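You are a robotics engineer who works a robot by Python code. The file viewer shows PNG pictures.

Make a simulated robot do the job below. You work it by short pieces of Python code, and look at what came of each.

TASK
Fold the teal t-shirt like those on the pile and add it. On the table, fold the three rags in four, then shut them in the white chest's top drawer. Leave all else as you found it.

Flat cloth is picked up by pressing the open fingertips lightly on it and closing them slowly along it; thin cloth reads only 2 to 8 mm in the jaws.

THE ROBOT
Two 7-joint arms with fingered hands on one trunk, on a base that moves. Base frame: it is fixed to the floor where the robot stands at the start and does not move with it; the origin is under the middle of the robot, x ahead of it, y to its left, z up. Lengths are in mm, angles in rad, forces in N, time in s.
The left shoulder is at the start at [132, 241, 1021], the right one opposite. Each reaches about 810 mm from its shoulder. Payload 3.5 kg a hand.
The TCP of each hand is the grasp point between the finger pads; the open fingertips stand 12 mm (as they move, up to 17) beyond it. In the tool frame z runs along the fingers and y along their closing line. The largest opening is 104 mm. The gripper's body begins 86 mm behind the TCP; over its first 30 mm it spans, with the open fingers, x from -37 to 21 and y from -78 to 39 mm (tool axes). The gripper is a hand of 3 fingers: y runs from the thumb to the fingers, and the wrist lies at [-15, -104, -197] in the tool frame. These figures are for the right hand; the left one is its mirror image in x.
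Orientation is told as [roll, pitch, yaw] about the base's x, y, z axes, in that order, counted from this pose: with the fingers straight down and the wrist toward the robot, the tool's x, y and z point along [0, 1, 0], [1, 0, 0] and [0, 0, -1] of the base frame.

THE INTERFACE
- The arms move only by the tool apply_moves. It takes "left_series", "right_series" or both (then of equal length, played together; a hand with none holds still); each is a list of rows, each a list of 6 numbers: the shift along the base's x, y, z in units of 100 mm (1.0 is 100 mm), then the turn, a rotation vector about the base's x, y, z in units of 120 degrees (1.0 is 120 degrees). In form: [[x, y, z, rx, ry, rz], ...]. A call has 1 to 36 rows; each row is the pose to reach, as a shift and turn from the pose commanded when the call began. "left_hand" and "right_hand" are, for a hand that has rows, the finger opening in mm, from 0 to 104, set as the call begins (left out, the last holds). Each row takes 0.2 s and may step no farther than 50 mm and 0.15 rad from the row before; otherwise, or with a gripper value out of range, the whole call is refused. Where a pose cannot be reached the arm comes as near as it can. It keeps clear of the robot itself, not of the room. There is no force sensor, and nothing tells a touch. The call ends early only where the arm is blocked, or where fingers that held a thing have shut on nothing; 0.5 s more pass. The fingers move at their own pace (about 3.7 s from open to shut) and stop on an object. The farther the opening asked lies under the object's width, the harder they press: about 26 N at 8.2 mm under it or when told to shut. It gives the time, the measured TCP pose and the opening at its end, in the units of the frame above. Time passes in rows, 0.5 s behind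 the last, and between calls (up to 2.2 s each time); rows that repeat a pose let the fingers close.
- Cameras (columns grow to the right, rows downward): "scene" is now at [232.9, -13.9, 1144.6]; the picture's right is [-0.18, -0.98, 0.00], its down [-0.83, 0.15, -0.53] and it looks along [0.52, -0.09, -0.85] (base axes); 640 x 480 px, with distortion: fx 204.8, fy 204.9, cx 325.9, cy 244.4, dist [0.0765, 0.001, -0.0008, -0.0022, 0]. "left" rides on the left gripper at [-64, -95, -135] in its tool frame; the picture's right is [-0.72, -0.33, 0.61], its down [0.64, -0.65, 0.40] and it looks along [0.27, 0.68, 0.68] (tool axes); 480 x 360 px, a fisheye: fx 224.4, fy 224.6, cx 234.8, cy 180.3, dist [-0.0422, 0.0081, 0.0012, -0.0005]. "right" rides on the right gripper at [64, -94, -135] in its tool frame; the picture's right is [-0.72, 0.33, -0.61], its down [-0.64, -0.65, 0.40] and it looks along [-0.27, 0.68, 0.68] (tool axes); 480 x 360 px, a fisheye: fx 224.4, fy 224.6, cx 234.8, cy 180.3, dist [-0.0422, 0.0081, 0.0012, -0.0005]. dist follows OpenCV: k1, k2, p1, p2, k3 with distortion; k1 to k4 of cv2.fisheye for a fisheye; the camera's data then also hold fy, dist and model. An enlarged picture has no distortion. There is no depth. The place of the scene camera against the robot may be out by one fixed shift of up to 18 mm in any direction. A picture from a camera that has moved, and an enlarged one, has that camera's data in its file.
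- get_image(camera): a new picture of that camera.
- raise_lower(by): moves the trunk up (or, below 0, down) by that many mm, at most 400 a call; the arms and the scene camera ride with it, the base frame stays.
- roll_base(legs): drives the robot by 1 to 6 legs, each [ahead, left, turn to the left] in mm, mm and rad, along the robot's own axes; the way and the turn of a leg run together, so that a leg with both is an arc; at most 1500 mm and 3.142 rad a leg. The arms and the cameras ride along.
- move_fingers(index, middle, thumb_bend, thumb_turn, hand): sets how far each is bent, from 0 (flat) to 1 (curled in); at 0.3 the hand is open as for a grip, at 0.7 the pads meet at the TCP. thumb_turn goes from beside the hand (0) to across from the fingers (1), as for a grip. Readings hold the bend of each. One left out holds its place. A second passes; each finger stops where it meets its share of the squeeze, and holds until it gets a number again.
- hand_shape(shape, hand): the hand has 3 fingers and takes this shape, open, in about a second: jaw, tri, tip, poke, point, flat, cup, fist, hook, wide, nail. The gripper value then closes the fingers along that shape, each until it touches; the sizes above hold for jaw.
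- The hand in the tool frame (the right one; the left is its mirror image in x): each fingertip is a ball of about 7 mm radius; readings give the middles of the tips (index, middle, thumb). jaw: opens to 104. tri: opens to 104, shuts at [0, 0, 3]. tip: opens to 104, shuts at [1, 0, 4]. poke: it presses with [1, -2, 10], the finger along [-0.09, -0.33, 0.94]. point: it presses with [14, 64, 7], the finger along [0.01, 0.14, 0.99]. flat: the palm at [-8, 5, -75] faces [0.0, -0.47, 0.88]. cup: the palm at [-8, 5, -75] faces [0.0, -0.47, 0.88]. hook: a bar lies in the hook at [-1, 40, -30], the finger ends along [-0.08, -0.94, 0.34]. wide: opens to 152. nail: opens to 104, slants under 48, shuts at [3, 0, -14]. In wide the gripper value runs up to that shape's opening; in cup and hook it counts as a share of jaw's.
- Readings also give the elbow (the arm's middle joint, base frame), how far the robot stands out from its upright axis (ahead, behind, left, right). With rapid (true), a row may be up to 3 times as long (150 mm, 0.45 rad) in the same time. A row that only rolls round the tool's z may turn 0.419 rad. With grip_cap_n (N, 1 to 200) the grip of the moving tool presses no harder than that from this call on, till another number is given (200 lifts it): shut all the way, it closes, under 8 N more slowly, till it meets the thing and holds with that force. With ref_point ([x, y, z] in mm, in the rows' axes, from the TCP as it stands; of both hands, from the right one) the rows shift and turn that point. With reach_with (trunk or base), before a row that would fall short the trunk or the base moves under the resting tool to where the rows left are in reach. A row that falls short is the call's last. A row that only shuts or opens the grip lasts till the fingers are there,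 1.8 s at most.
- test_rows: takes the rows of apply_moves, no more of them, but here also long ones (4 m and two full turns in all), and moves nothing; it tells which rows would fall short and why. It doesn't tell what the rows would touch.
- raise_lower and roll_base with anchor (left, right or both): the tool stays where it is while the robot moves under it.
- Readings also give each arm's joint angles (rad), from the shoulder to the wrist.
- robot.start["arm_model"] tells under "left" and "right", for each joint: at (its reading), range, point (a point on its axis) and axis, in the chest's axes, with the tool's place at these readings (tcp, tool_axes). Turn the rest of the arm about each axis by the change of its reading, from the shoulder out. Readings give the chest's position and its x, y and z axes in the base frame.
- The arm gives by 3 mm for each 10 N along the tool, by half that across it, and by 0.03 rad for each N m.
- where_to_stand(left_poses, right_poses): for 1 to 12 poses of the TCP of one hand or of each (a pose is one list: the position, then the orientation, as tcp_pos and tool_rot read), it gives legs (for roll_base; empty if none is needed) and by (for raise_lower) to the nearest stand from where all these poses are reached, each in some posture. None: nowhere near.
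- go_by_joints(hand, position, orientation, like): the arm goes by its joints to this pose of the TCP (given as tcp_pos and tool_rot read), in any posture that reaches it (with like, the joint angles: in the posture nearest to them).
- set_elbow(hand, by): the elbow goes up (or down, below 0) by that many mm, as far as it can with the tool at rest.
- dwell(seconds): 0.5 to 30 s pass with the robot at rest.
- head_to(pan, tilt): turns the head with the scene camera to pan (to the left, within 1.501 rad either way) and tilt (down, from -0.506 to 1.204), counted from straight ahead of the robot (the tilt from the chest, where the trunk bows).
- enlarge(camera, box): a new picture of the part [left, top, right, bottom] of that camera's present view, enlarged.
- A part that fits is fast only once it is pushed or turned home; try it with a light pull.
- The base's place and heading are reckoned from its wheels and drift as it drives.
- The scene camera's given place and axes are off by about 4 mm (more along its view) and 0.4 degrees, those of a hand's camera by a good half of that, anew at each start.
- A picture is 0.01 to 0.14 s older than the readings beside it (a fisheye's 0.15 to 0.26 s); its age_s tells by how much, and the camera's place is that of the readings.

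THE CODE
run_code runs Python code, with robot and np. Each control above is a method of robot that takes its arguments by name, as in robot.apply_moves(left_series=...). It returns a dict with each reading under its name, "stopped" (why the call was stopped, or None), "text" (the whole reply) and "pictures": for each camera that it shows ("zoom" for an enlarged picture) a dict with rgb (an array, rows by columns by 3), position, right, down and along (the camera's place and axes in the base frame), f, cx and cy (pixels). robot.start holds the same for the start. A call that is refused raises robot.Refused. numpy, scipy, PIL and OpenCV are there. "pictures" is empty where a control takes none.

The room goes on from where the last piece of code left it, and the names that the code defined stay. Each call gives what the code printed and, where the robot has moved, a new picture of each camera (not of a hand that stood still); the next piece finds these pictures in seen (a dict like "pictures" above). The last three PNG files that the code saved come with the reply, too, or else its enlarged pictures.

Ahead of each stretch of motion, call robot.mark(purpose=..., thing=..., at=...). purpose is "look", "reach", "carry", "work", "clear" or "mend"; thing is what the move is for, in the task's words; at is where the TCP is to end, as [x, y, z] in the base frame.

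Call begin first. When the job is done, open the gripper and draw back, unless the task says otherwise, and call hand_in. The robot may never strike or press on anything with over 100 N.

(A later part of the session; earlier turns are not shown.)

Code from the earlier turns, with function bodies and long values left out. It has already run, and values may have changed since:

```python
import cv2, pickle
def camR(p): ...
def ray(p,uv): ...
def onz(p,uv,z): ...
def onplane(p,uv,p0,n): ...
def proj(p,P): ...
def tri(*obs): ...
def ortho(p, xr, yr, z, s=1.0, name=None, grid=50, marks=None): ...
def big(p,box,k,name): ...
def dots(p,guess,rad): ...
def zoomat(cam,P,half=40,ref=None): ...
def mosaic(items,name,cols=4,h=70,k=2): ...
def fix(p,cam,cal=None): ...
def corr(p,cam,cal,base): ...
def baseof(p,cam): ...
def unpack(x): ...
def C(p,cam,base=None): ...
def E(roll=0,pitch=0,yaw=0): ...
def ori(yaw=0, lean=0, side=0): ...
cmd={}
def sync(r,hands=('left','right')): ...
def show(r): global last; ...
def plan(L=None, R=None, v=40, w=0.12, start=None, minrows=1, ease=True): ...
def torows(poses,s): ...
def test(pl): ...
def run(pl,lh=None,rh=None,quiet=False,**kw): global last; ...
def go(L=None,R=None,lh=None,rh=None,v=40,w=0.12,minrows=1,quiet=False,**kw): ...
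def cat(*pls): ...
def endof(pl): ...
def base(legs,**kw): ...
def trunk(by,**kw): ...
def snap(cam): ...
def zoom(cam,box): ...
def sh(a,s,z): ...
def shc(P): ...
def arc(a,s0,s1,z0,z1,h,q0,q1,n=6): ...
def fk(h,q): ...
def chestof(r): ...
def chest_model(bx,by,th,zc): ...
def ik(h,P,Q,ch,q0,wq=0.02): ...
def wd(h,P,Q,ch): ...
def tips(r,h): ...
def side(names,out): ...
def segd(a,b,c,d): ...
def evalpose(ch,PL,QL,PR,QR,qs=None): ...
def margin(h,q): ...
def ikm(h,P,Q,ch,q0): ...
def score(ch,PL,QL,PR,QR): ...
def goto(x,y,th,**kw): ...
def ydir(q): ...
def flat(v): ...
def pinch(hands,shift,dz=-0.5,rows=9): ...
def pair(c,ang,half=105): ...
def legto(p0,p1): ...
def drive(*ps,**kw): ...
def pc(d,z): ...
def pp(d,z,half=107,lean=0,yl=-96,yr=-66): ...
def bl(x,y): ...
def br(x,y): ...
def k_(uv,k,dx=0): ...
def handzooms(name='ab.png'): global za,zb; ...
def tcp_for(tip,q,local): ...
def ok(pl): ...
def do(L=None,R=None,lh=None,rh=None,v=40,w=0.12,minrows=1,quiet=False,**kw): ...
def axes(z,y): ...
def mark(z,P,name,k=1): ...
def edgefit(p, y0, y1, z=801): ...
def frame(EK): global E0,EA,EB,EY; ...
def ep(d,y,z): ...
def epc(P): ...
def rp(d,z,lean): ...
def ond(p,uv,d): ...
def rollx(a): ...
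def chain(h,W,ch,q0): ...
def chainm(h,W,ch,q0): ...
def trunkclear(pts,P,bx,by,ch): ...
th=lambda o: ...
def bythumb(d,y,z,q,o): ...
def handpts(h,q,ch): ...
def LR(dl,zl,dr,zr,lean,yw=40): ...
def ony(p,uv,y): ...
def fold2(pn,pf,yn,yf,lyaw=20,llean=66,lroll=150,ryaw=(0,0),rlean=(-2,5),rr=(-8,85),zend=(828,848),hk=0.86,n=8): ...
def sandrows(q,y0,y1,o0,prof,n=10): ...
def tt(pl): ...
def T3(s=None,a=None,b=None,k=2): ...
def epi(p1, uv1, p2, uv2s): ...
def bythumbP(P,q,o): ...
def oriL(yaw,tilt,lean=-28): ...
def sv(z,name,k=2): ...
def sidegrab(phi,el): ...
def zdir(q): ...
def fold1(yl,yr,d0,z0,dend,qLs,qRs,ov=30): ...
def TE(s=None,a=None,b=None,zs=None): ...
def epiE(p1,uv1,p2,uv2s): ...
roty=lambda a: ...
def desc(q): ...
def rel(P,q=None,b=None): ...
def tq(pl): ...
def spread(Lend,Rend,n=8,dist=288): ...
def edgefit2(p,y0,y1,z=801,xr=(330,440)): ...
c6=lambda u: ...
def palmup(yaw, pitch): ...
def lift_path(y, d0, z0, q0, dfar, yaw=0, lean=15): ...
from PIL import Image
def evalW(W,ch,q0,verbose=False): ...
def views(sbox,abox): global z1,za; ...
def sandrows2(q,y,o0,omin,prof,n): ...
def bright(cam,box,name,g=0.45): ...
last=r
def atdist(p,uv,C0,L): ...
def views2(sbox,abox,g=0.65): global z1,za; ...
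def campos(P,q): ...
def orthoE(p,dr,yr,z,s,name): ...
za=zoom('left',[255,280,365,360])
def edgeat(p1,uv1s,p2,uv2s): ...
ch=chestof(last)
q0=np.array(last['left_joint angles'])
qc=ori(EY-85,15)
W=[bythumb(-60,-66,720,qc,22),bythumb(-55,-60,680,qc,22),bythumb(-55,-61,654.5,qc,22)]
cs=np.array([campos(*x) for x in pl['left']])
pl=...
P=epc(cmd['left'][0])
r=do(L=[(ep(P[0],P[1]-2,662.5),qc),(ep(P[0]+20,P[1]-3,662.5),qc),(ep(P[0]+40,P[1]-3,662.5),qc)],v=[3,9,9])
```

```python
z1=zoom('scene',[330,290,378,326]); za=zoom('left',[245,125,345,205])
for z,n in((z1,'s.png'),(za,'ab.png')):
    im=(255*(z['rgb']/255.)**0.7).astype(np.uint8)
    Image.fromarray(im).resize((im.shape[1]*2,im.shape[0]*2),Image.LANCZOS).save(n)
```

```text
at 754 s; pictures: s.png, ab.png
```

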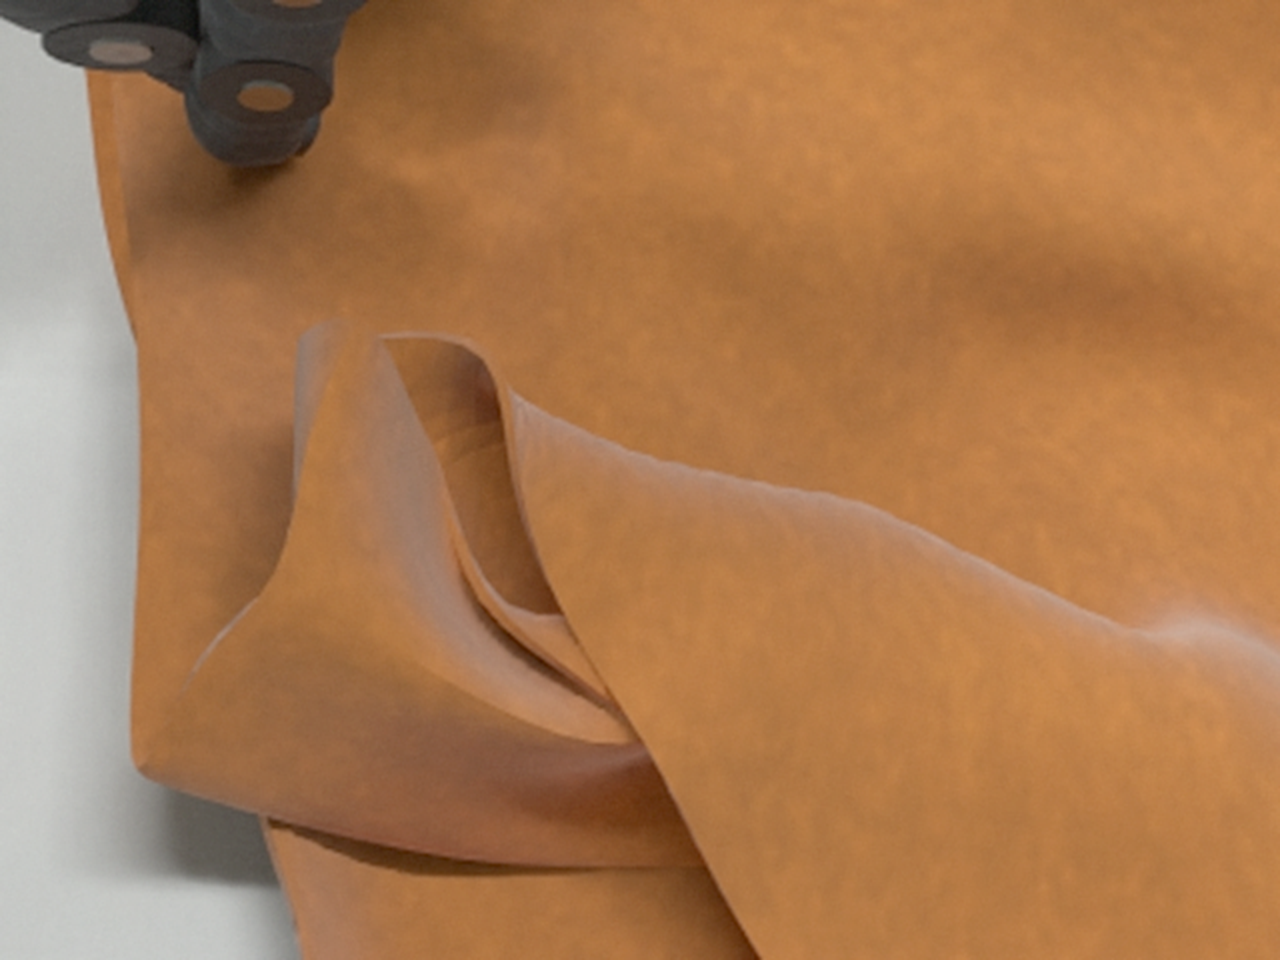

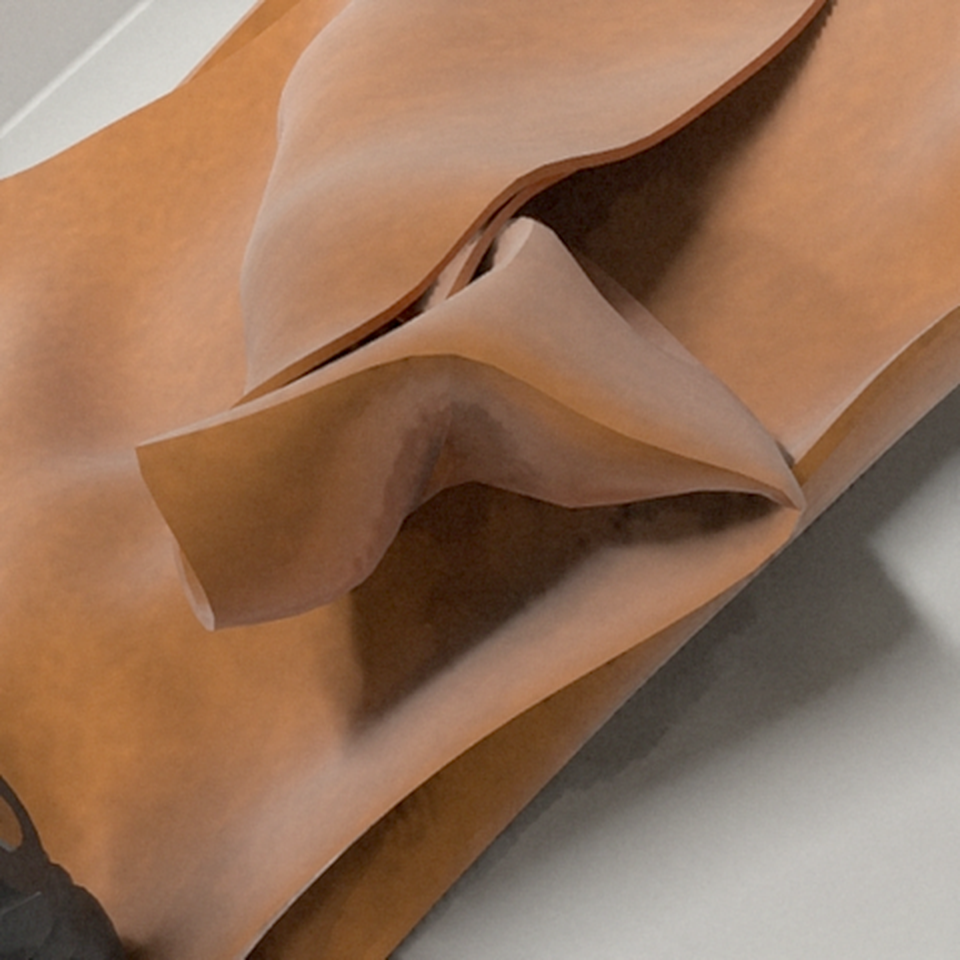

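```python
print('hinge'); TE((138,770),(804,508))
print('tip low'); TE((300,340),(212,629))
print('tip top'); TE((338,324),(137,447))
print('crest'); TE((275,575),(440,356))
print('L1 crest'); TE((485,355),(250,385))
print('L2 edge'); TE((460,570),(520,218))
edgeat(z1,[(330,385),(305,470),(290,540),(230,630)],za,[(137,447),(230,412),(330,383),(410,356),(460,358),(560,405),(650,447),(760,485)])
edgeat(z1,[(297,400),(295,470)],za,[(212,629),(300,615),(360,585),(400,530),(470,483)])
for t in tips(last,'left')[:1]: print((proj(z1,t[None])[0]*2).round(),epc(t).round())
```

```text
hinge
[-92.7 -80.1 666.7] [0.8 0.8]
tip low
[-52.3 -97.3 676.7] [1.1 1.1]
tip top
[-58.3 -99.8 693.2] [1.2 1.2]
crest
[-80.7 -93.1 686.7] [1.6 1.6]
L1 crest
[ -62.1 -114.4  684.4] [2.9 2.9]
L2 edge
[ -85.9 -109.3  685. ] [4.4 4.4]
(330, 385) [-65.1 -98.7 691.3] [0. 0.]
(305, 470) [-72.9 -96.  689.3] [0. 0.]
(290, 540) [-78.9 -94.3 686.9] [0. 0.]
(230, 630) [-84.4 -88.6 678.7] [0. 0.]
(297, 400) [-58.2 -96.8 673.1] [0. 0.]
(295, 470) [-66.  -96.2 673.8] [0. 0.]
[256. 101.] [-18. -95. 660.]
at 754 s; pictures: none, as the robot has not moved
```

```python
qf=ori(EY-88,10)
robot.mark(purpose='mend',thing='orange rag',at=ep(-62,-99,688).round().tolist())
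r=do(L=[(ep(-14,-93,685),qc)],v=14,quiet=True)
r=do(L=[(ep(-30,-95,712),qf),(ep(-60,-98,712),qf),(ep(-62,-98,688),qf)],v=[18,16,10],lh=16)
print([epc(t).round() for t in tips(last,'left')])
views2([330,290,378,326],[190,170,310,290],0.7)
```

```text
t 756.9 stopped None base [-235.7, -14.5, -0.089] chest [-142.4, -24.0, 1072.3] out [530.0, 240.0, 410.0, 600.0]
  left: [225.3, -93.3, 688.3] rot [  0.2 -10.1 -92.6] open 17.6 err [ 0.4 -0.7  0.3] elbow [161.0, 298.0, 945.0] q [1.4, 0.45, -1.67, 1.64, 1.52, -0.55, -0.51]
  right: [-48.8, -382.5, 635.1] rot [  -0.3   77.5 -175.1] open 35.2 err [ 0.  -0.2 -0.1] elbow [-215.0, -552.0, 1003.0] q [-0.61, 1.38, -0.87, 2.18, -1.2, -0.92, -1.02]
[array([ -67., -115.,  687.]), array([ -49., -113.,  687.]), array([-62., -83., 683.])]
at 757 s; pictures: scene, left, s.png, ab.png
```

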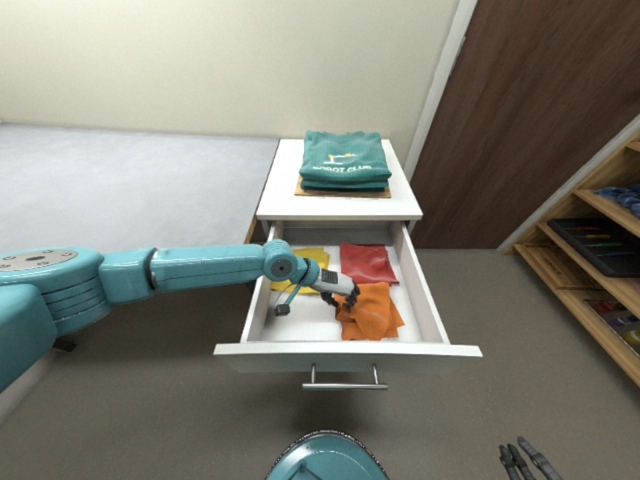

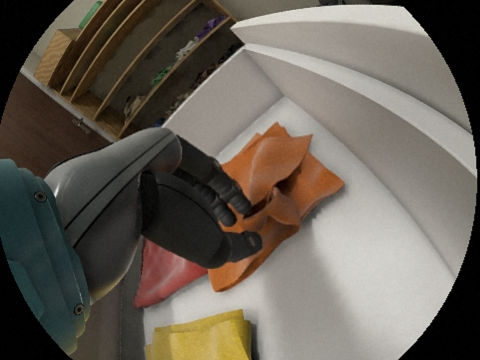

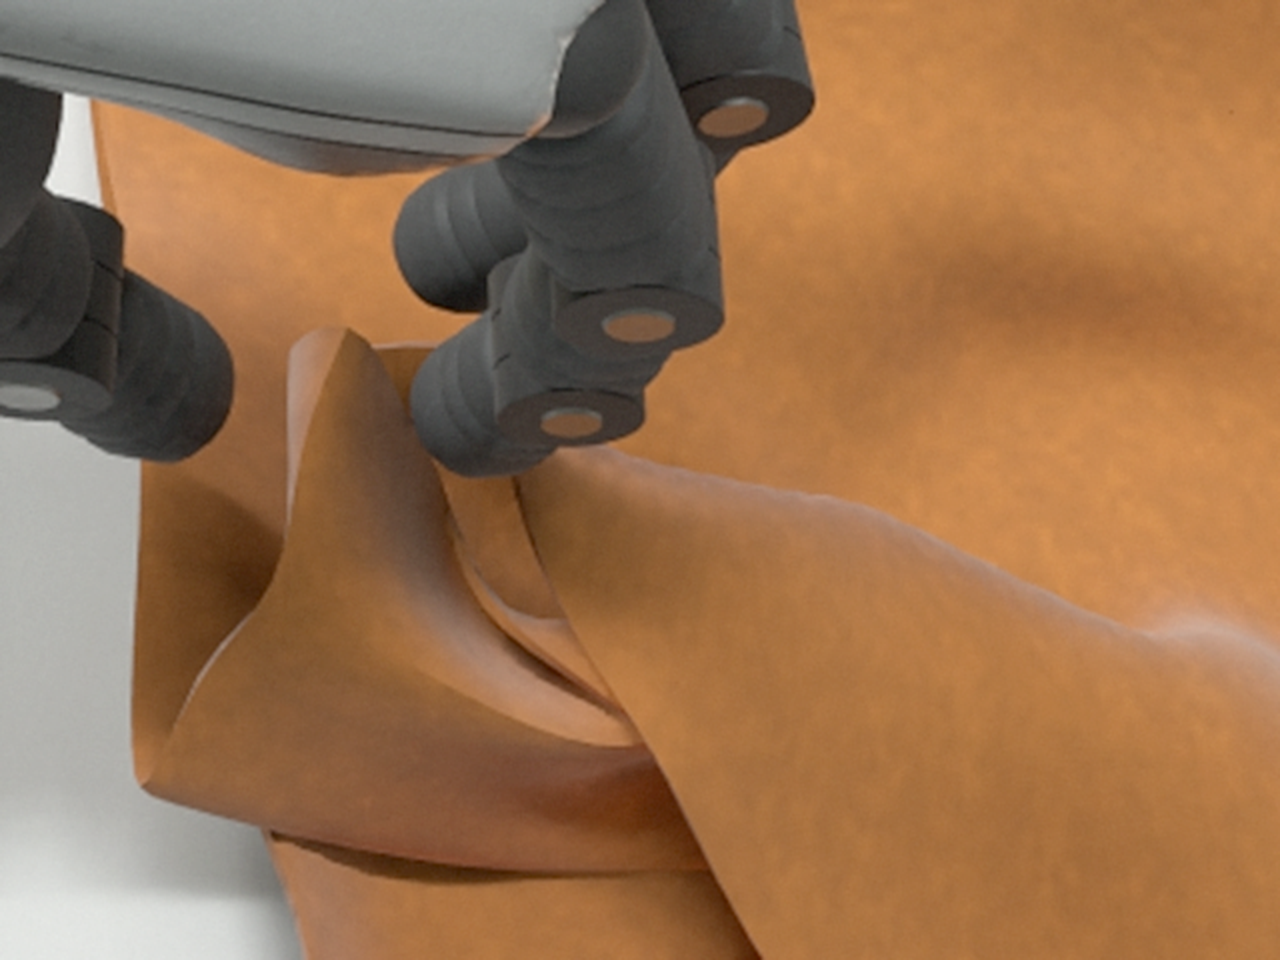

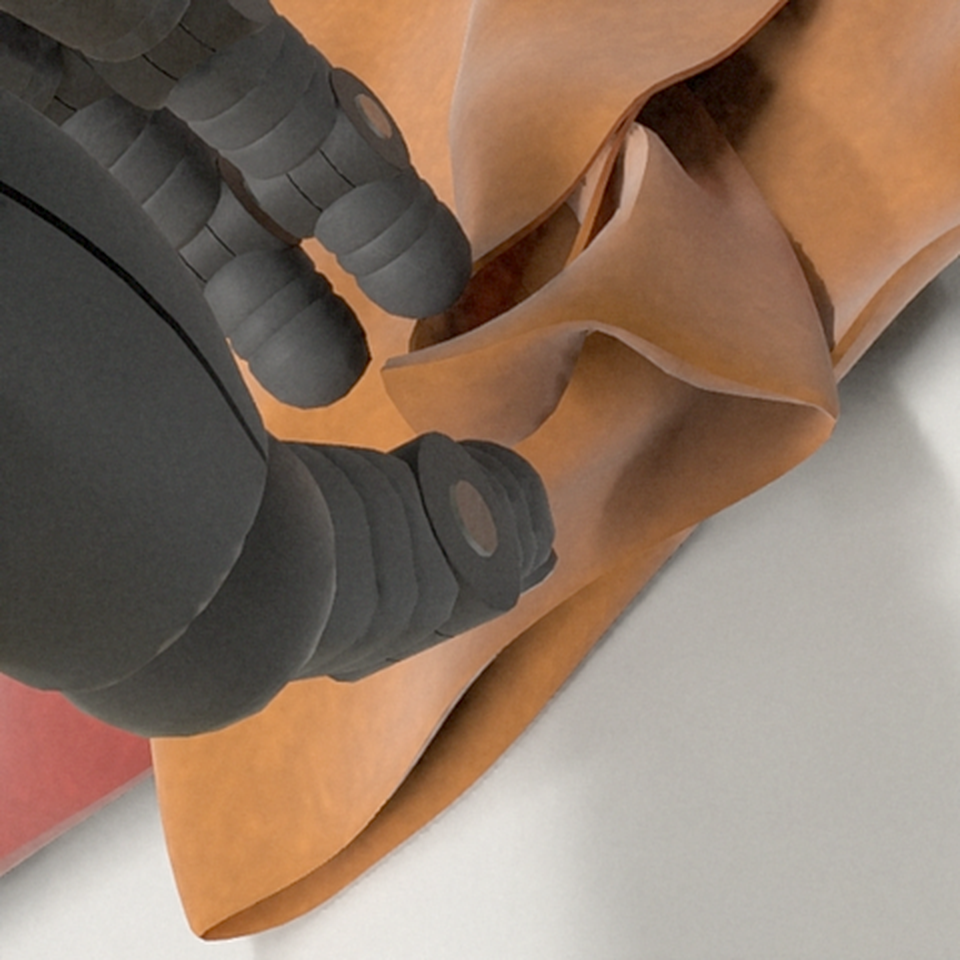

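```python
TE((343,328),(383,370)); TE((143,785),(836,415))
r=do(L=[(ep(-64,-98,686),qf)],lh=0,minrows=5)
print([epc(t).round() for t in tips(last,'left')],last['left_fingertips'])
W=[(ep(-68,-98,705),ori(EY-92,10)),(ep(-80,-96,728),ori(EY-105,11))]
r=do(L=W,v=10,w=0.1)
views2([322,285,402,345],[190,160,370,330],0.7)
```

```text
[ -59.1 -100.4  690. ] [0.4 0.4]
[-95.3 -80.1 666.1] [0.5 0.5]
t 759.7 stopped None base [-235.7, -14.5, -0.089] chest [-142.4, -23.9, 1072.3] out [520.0, 240.0, 410.0, 600.0]
  left: [222.6, -92.7, 686.0] rot [  0.2 -10.1 -92.7] open 0.0 err [-0.3 -0.2  0. ] elbow [160.0, 299.0, 943.0] q [1.39, 0.45, -1.68, 1.65, 1.51, -0.54, -0.51]
  right: [-48.9, -382.5, 635.1] rot [  -0.3   77.5 -175.1] open 35.2 err [-0.1 -0.2 -0.1] elbow [-215.0, -552.0, 1003.0] q [-0.61, 1.38, -0.87, 2.18, -1.2, -0.92, -1.02]
[array([ -71., -104.,  682.]), array([-54., -96., 683.]), array([-63., -98., 683.])] [[-6.9, 5.0, 5.1], [10.8, -2.9, 3.0], [1.3, -1.1, 3.2]]
t 761.2 stopped None base [-235.7, -14.5, -0.089] chest [-142.6, -24.1, 1072.9] out [550.0, 240.0, 400.0, 600.0]
  left: [206.7, -89.7, 728.6] rot [  -0.2  -11.  -109.6] open 0.0 err [-0.5 -0.5  0.6] elbow [167.0, 292.0, 955.0] q [1.43, 0.44, -1.57, 1.61, 1.85, -0.8, -0.94]
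  right: [-48.8, -382.6, 635.0] rot [  -0.3   77.5 -175.1] open 35.2 err [ 0.  -0.3 -0.2] elbow [-216.0, -552.0, 1003.0] q [-0.6, 1.38, -0.87, 2.18, -1.2, -0.92, -1.02]
at 761 s; pictures: scene, left, s.png, ab.png
```

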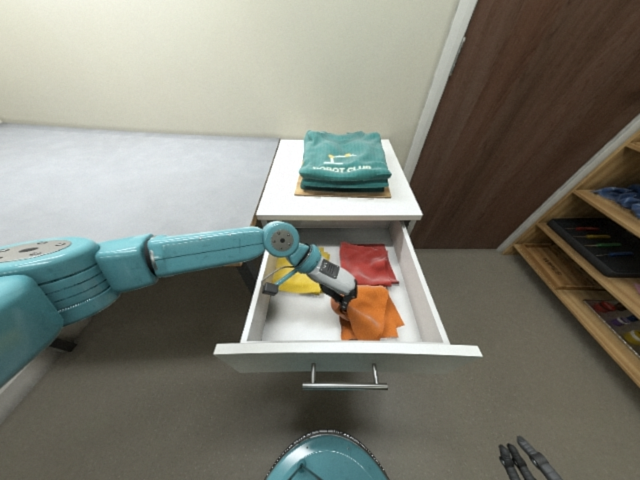

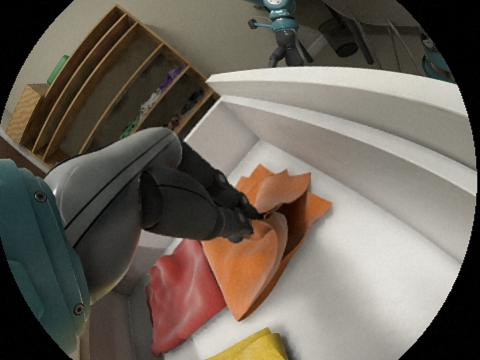

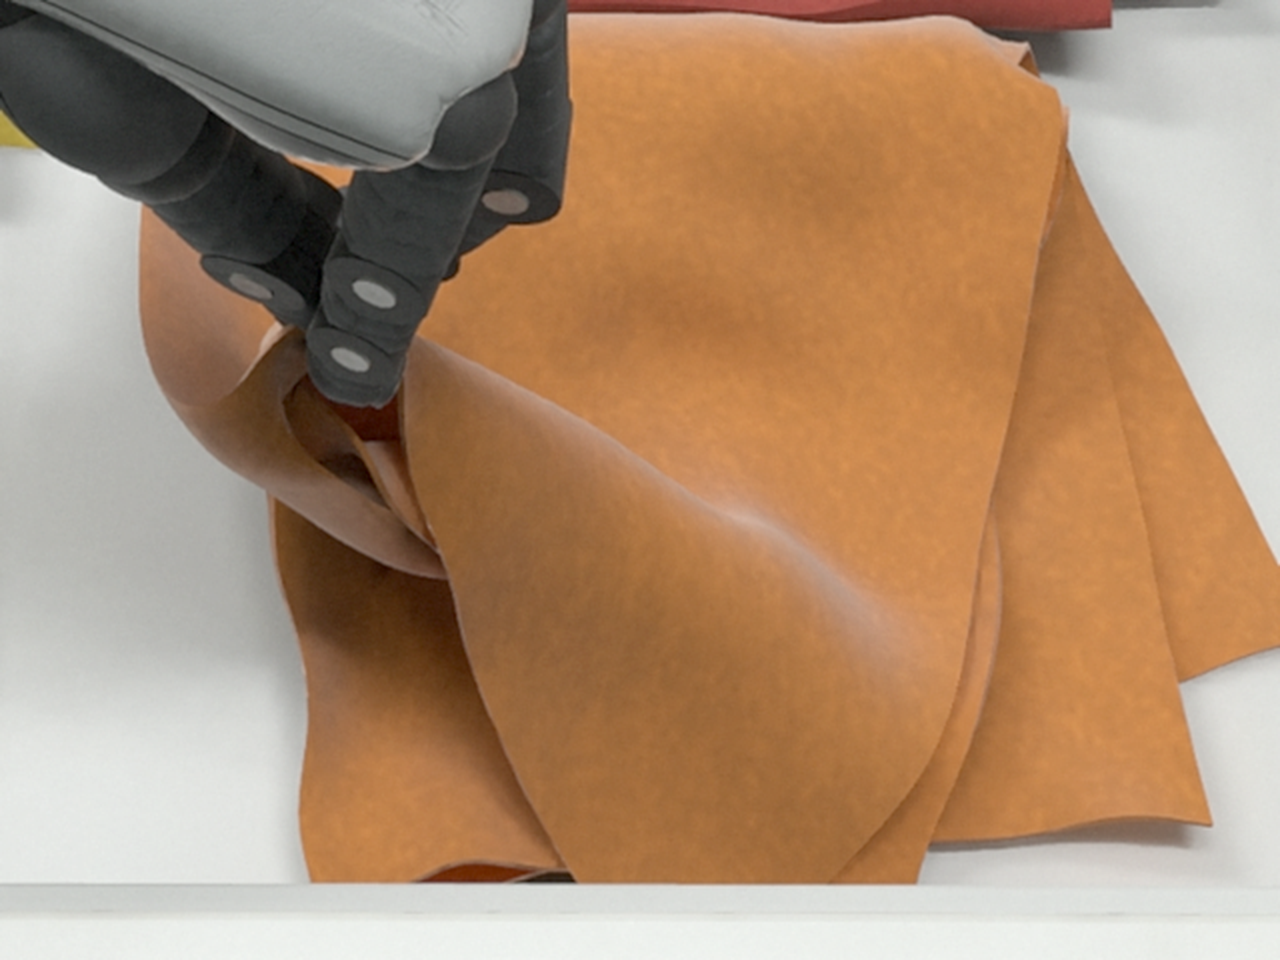

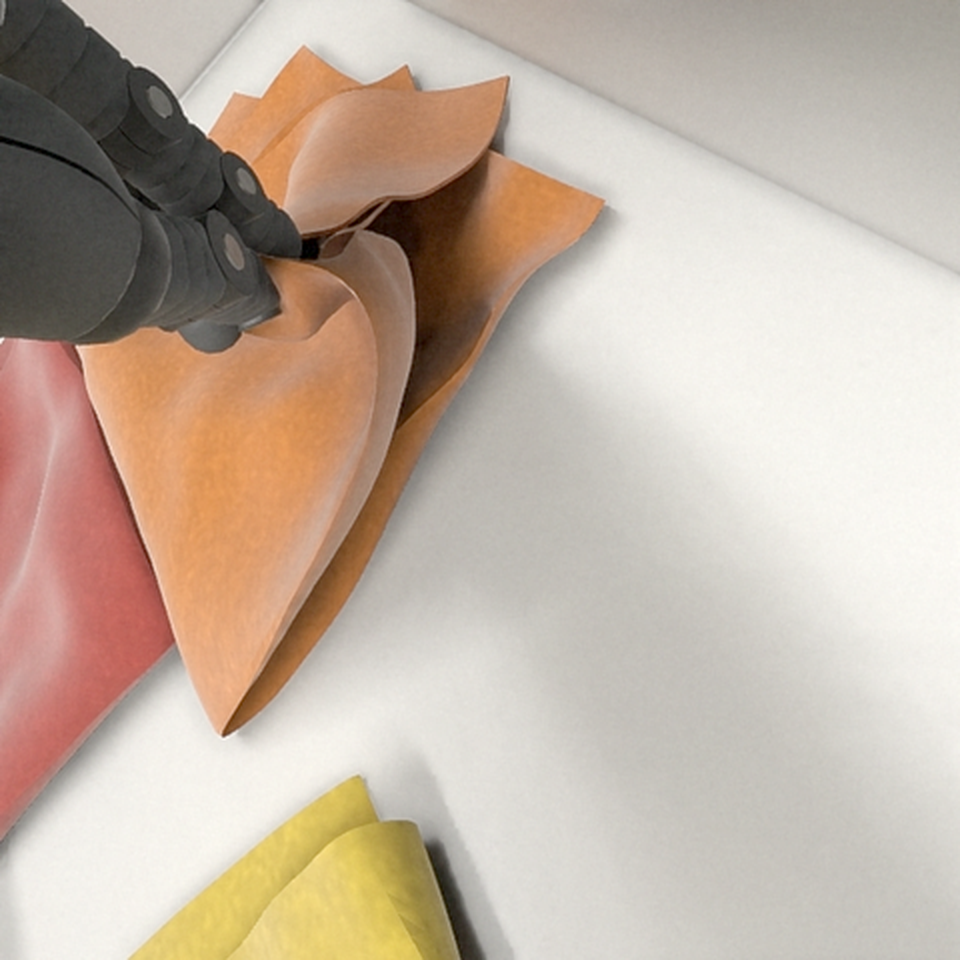

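```python
W=[(ep(-98,-97,728),ori(EY-130,14)),(ep(-118,-97,710),ori(EY-150,18)),(ep(-132,-96,684),ori(EY-162,20))]
print(evalW(W,chestof(last),np.array(last['left_joint angles']),True)[:2],[campos(*x).round() for x in W])
robot.mark(purpose='mend',thing='orange rag',at=W[-1][0].round().tolist())
r=do(L=W,v=10,w=0.11); print(epc(r['left_elbow']).round())
views2([322,280,412,350],[170,140,400,360],0.7)
```

```text
[1.46, 0.29, -1.6, 1.35, 2.16, -1.13, -1.47] 0.69 [-137.  237.  959.] [  9.   8. 894.]
   [1.44, 0.1, -1.64, 1.06, 2.25, -1.43, -1.82] 0.5 [-134.  181.  951.] [ 28. -30. 865.]
   [1.45, -0.07, -1.83, 0.8, 2.37, -1.58, -2.08] 0.33 [-139.  131.  950.] [ 30. -59. 834.]
([0.69, 0.5, 0.33], [0.29, 0.1, -0.07]) [array([-63.,  49., 842.]), array([-28.,  32., 814.]), array([-14.,  13., 783.])]
t 763.9 stopped None base [-235.7, -14.5, -0.089] chest [-142.4, -23.8, 1072.5] out [620.0, 240.0, 300.0, 600.0]
  left: [155.0, -84.9, 684.1] rot [   0.1  -20.4 -166.6] open 0.0 err [-0.3  0.   0.1] elbow [156.0, 146.0, 925.0] q [1.33, -0.06, -1.54, 0.8, 2.09, -1.68, -2.0]
  right: [-48.8, -382.4, 635.2] rot [  -0.3   77.5 -175.1] open 35.2 err [ 0.  -0.1  0. ] elbow [-216.0, -552.0, 1003.0] q [-0.61, 1.38, -0.87, 2.18, -1.2, -0.92, -1.02]
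[-150.  134.  925.]
at 764 s; pictures: scene, left, s.png, ab.png
```

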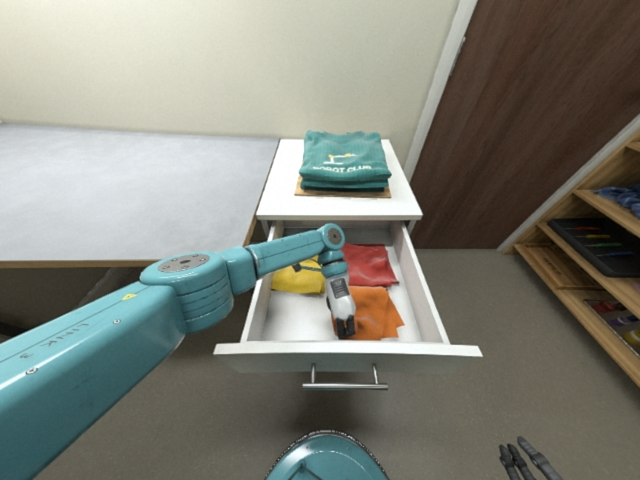

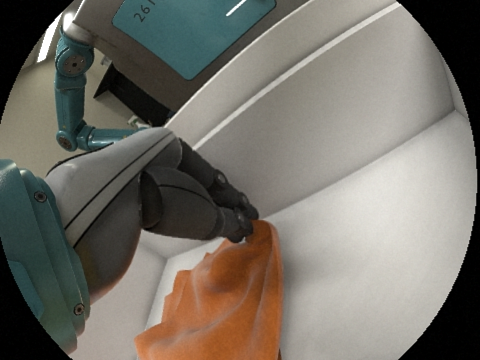

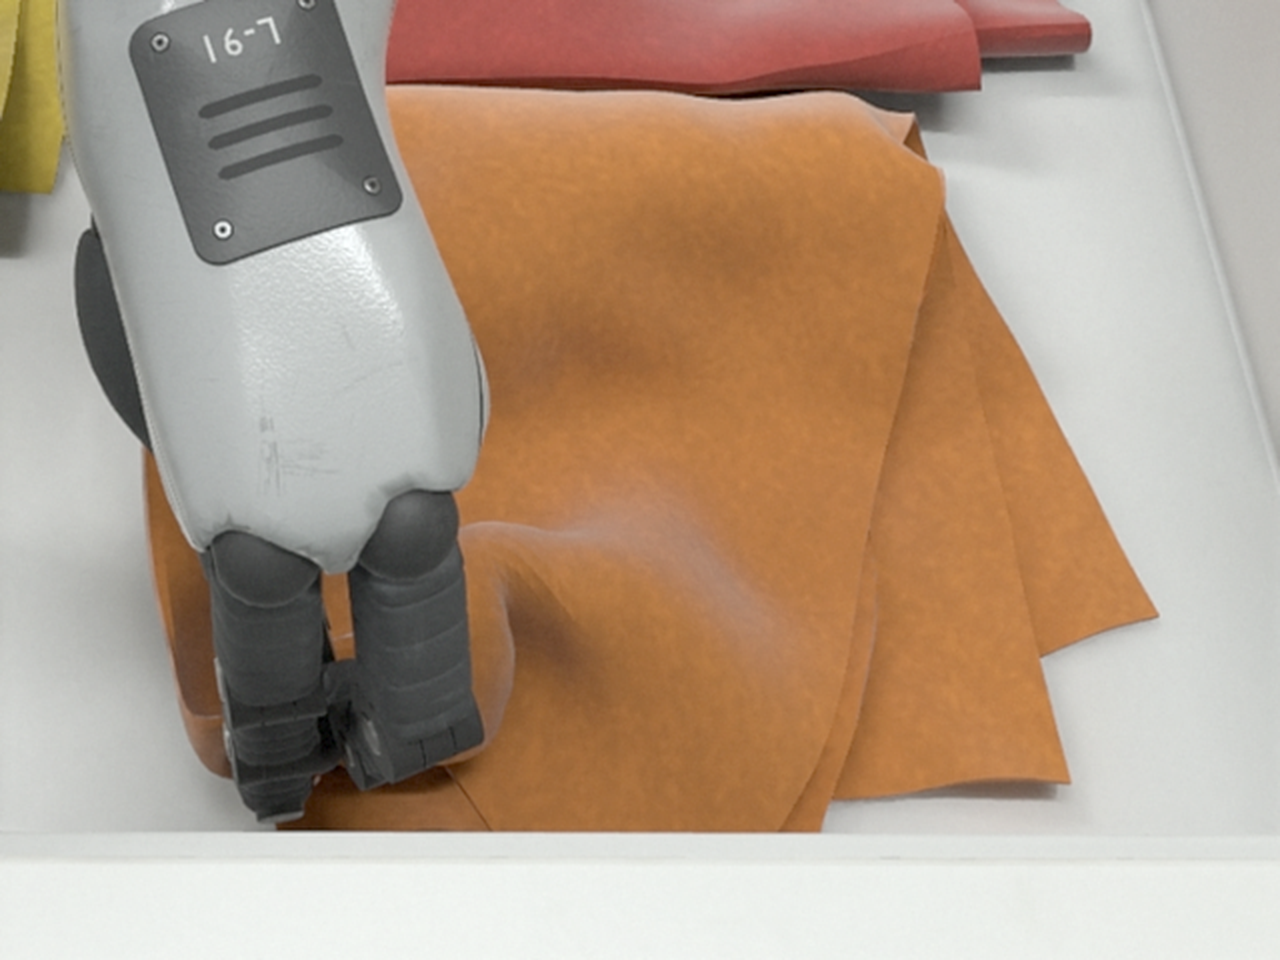

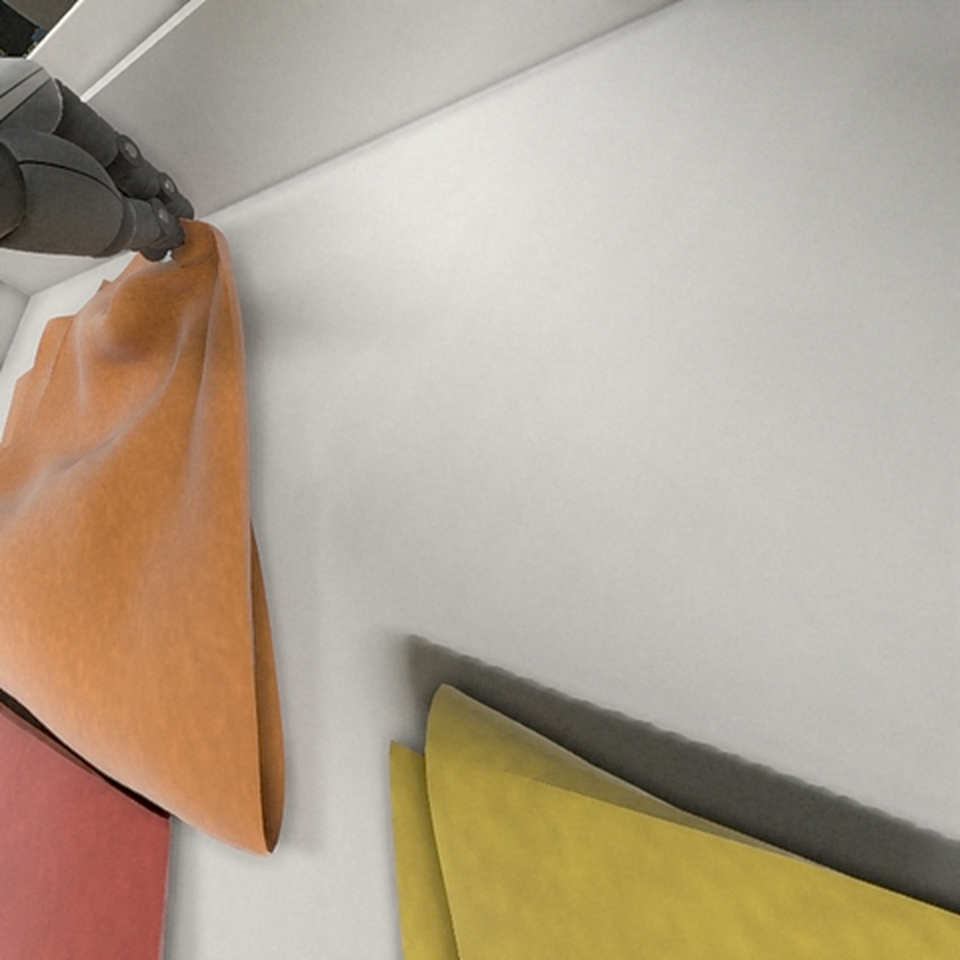

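```python
q=ori(EY-162,20)
rows=[bythumb(np.interp(t,[0,0.5,1.2],[-125,-124,-126]),np.interp(t,[0,0.5,1.2],[-94,-92,-70]),np.interp(t,[0,0.5,1.2],[679,677,684]),q,min(28*t,14)) for t in np.arange(1,7)*0.2]
pl=cat({'left':rows},plan(L=[(ep(-125,-75,720),ori(EY-150,18)),(ep(-85,-90,785),ori(EY-110,10))],v=[15,22],w=0.12,start={'left':rows[-1]}))
ok(pl); r=run(pl,lh=14); print(epc(r['left_elbow']).round())
views2([322,280,412,350],[220,160,440,360],0.7)
orthoE(snap('left'),(-190,40),(-300,-40),655,4,'b.png'); print(epc(np.array(za['position'])).round())
```

```text
t 767.3 stopped None base [-235.7, -14.5, -0.089] chest [-142.8, -23.8, 1073.4] out [560.0, 240.0, 410.0, 600.0]
  left: [202.5, -82.7, 784.9] rot [   0.2  -10.  -114.9] open 13.4 err [-0.2  0.1 -0.1] elbow [176.0, 297.0, 986.0] q [1.53, 0.45, -1.53, 1.68, 1.92, -0.92, -0.92]
  right: [-48.9, -382.5, 635.0] rot [  -0.2   77.5 -175. ] open 35.2 err [-0.1 -0.2 -0.2] elbow [-217.0, -552.0, 1003.0] q [-0.6, 1.38, -0.87, 2.18, -1.2, -0.92, -1.02]
[-143.  286.  986.]
[-105.   40.  900.]
at 767 s; pictures: scene, left, s.png, ab.png, b.png
```

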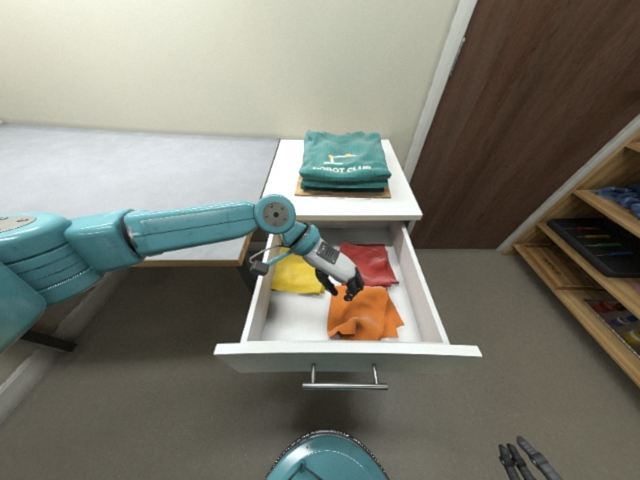

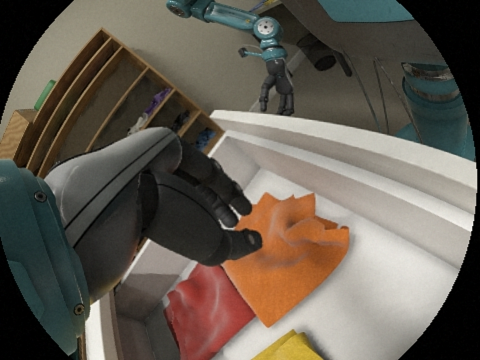

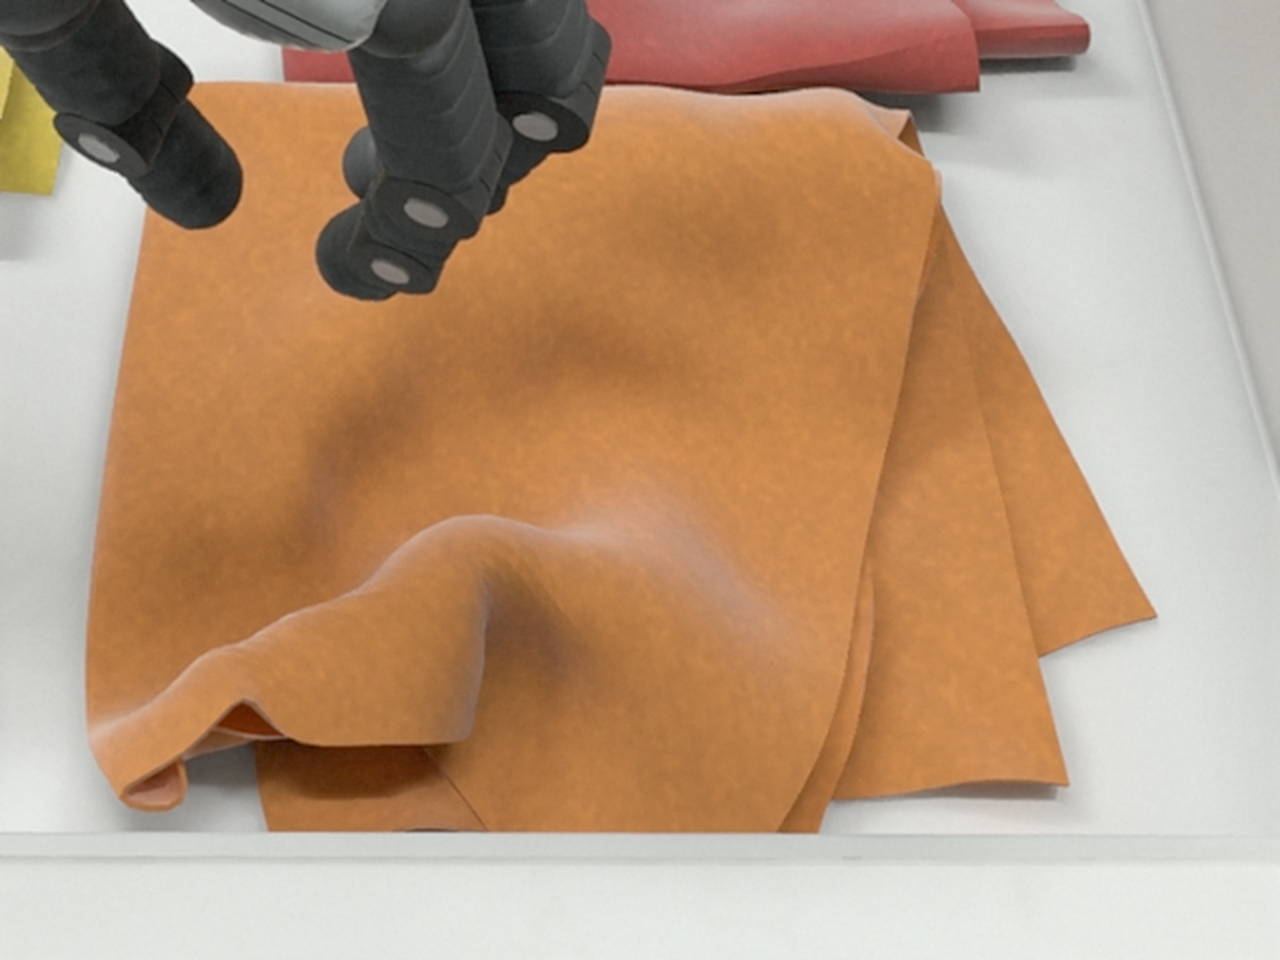

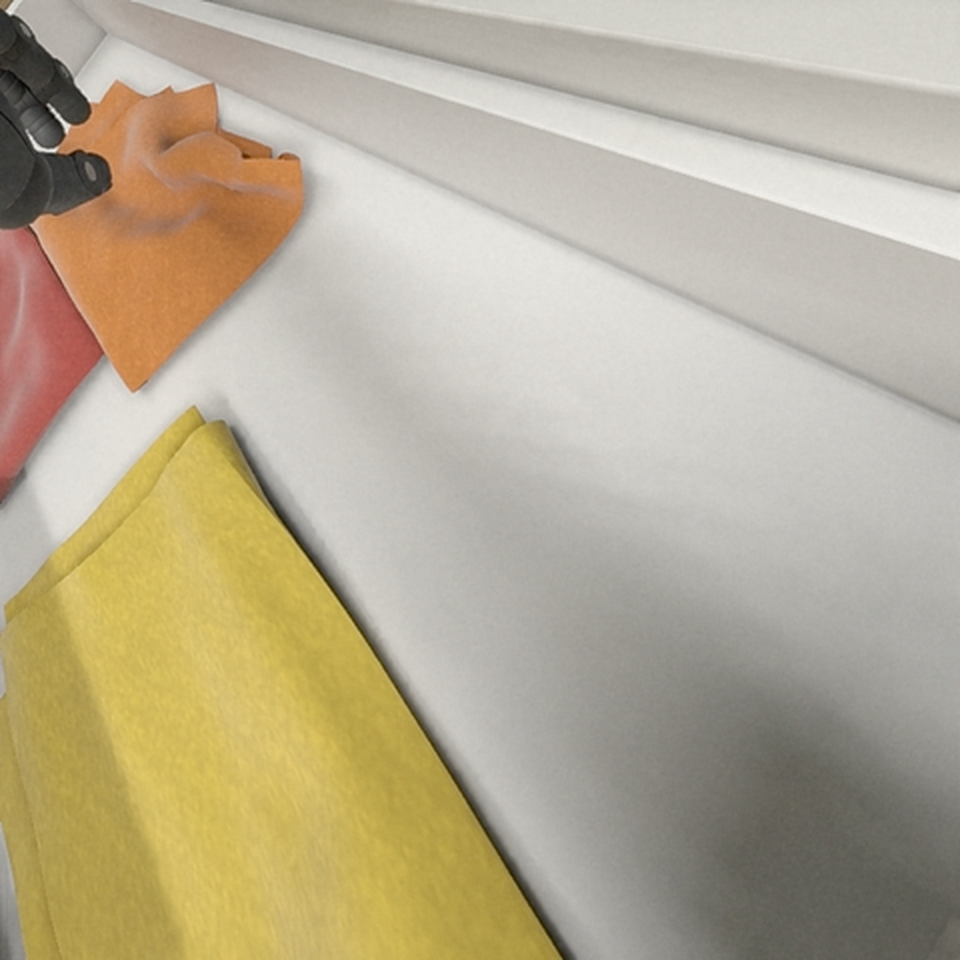

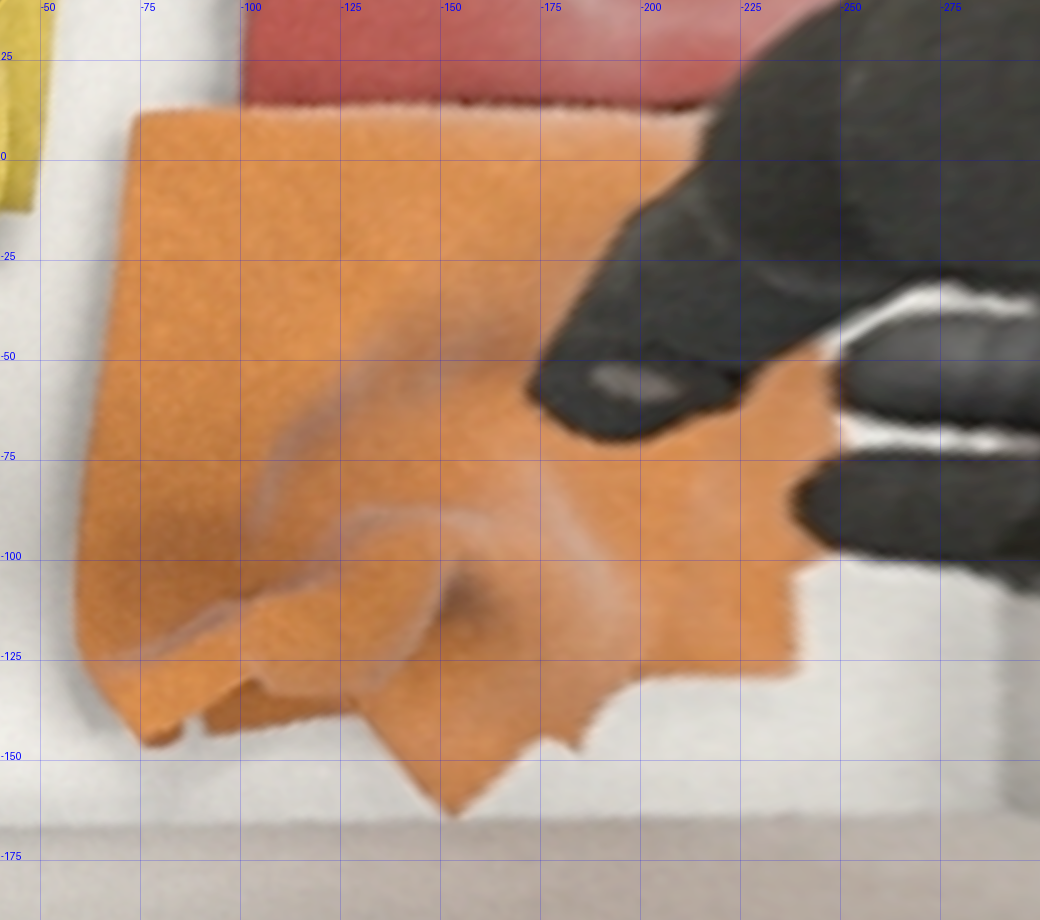

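```python
from scipy.ndimage import gaussian_filter, uniform_filter
def warpE(p,dr,yr,z,s):
    ds=np.arange(dr[1],dr[0],-1/s); ys=np.arange(yr[1],yr[0],-1/s); Y,D=np.meshgrid(ys,ds)
    P=E0+D.ravel()[:,None]*EA+Y.ravel()[:,None]*EB+[0,0,z]; uv=proj(p,P).astype(np.float32)
    g=p['rgb'][:,:,:2].astype(np.float32).mean(2)
    return cv2.remap(g,uv[:,0].reshape(D.shape),uv[:,1].reshape(D.shape),cv2.INTER_CUBIC,borderValue=0)
def sweep(p1,p2,dr,yr,zs,s=2,win=5):
    out=[]
    for z in zs:
        a=np.log(warpE(p1,dr,yr,z,s).clip(5,None)); b=np.log(warpE(p2,dr,yr,z,s).clip(5,None))
        a=gaussian_filter(a,0.6*s)-gaussian_filter(a,2.5*s); b=gaussian_filter(b,0.6*s)-gaussian_filter(b,2.5*s)
        a=np.tanh(a/0.015); b=np.tanh(b/0.015); G=lambda x:gaussian_filter(x,win*s)
        out.append(G(a*b)/np.sqrt(G(a*a)*G(b*b)+1e-6))
    out=np.array(out); return np.array(zs)[out.argmax(0)],out.max(0)
zs1=zoom('scene',[335,296,407,344]); zl=zoom('left',[245,185,345,265])
Image.fromarray(zl['rgb']).resize((960,960),Image.LANCZOS).save('ab.png')
H,Cf=sweep(zs1,zl,(-165,-40),(-262,-90),np.arange(640,705,1.))
np.set_printoptions(linewidth=200)
ys=np.arange(-100,-260,-10); print('   d/y',ys)
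for d in range(-50,-150,-10):
    i=int((-40-d)*2); print(d,' '.join(('%4d'%H[i,int((-90-y)*2)] if Cf[i,int((-90-y)*2)]>0.45 else '   .') for y in ys))
```

```text
d/y [-100 -110 -120 -130 -140 -150 -160 -170 -180 -190 -200 -210 -220 -230 -240 -250]
-50    .    .    .    .    .    .    .    .    .    .    .    .    .    .    .    .
-60    .    .  658    .    .    .    .    .    .    .    .    .    .    .    .    .
-70  666  661    .    .    .  700  690    .    .    .    .    .    .    .    .    .
-80  660  658    .    .    .  694  689    .    .    .    .    .    .    .    .    .
-90  658    .    .    .    .    .    .    .    .    .    .    .    .    .    .    .
-100    .    .    .    .    .    .    .    .    .    .    .    .    .    .    .    .
-110    .    .    .  679    .    .    .    .    .    .  688    .    .    .    .    .
-120    .    .    .    .    .    .    .    .    .    .    .    .    .  658  658    .
-130    .  668    .    .    .    .    .    .    .    .    .    .    .    .  700  704
-140    .  664  664    .    .    .    .  661    .    .    .    .    .    .  680    .
at 767 s; pictures: ab.png
```

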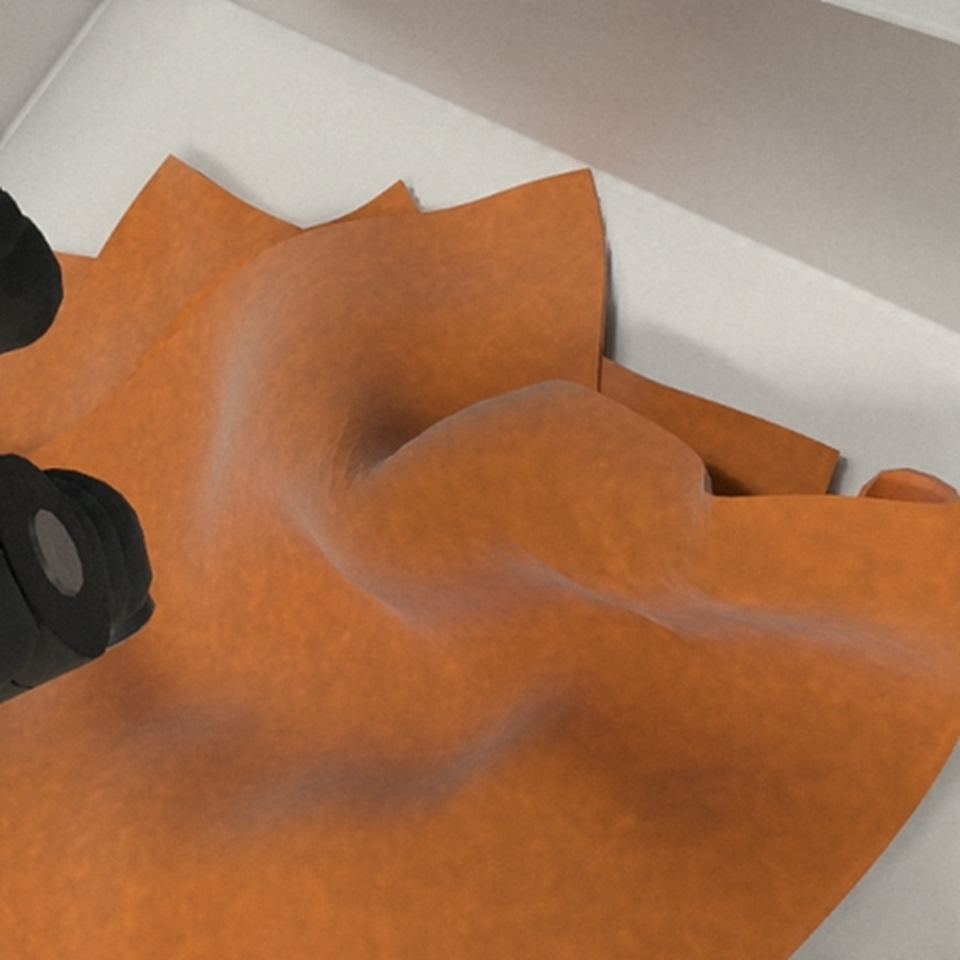

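```python
e1=[(590,170),(500,190),(420,212),(350,218),(300,232),(240,268),(190,305),(140,355),(90,410),(30,452)]
print('L1 far edge'); edgeat(z1,[(780,830),(810,780),(835,710),(852,630),(866,550),(885,440),(900,360)],zl,e1)
e2=[(402,181),(350,212),(305,228),(250,258),(200,295)]
print('L2 far edge'); edgeat(z1,[(820,830),(845,760),(865,680),(872,600)],zl,e2)
X,res=tri((z1,k_((1068,785),2)),(zl,k_((171,155),2))); print('L3 corner',epc(X).round(),res)
X,res=tri((z1,k_((1040,657),2)),(zl,k_((97,258),2))); print('L3/L4 crossing',epc(X).round(),res)
for uv in [(590,170),(402,181),(838,453)]: print(uv,[epc(onz(zl,k_(uv,2),z)).round() for z in (648,660)])
print('pleat'); edgeat(z1,[(470,735),(485,650)],zl,[(600,392),(550,380),(480,400),(420,435),(370,470)])
```

```text
L1 far edge
(780, 830) [-140.6 -183.2  651.8] [0.1 0.1]
(810, 780) [-133.5 -189.   656.4] [0.1 0.1]
(835, 710) [-122.4 -194.8  659.8] [0. 0.]
(852, 630) [-108.3 -200.2  661.1] [0.1 0.1]
(866, 550) [ -92.7 -206.1  659.1] [0.1 0.1]
(885, 440) [ -69.8 -214.6  656.2] [0. 0.]
(900, 360) [ -60.3 -217.3  660. ] [5.1 5.1]
L2 far edge
(820, 830) [-140.6 -190.5  651.4] [0. 0.]
(845, 760) [-129.4 -196.4  654.4] [0. 0.]
(865, 680) [-116.  -202.1  656.7] [0.1 0.1]
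(872, 600) [-105.6 -203.3  661.1] [2.9 2.9]
L3 corner [-130. -239.  652.] [3.1 3.1]
L3/L4 crossing [-105. -240.  649.] [4.1 4.1]
(590, 170) [array([-164., -158.,  648.]), array([-161., -149.,  660.])]
(402, 181) [array([-147., -190.,  648.]), array([-145., -179.,  660.])]
(838, 453) [array([-143.,  -96.,  648.]), array([-142.,  -90.,  660.])]
pleat
(470, 735) [-128.7 -126.8  666.3] [0. 0.]
(485, 650) [-116.7 -129.7  675.1] [0. 0.]
at 767 s; pictures: none, as the robot has not moved
```

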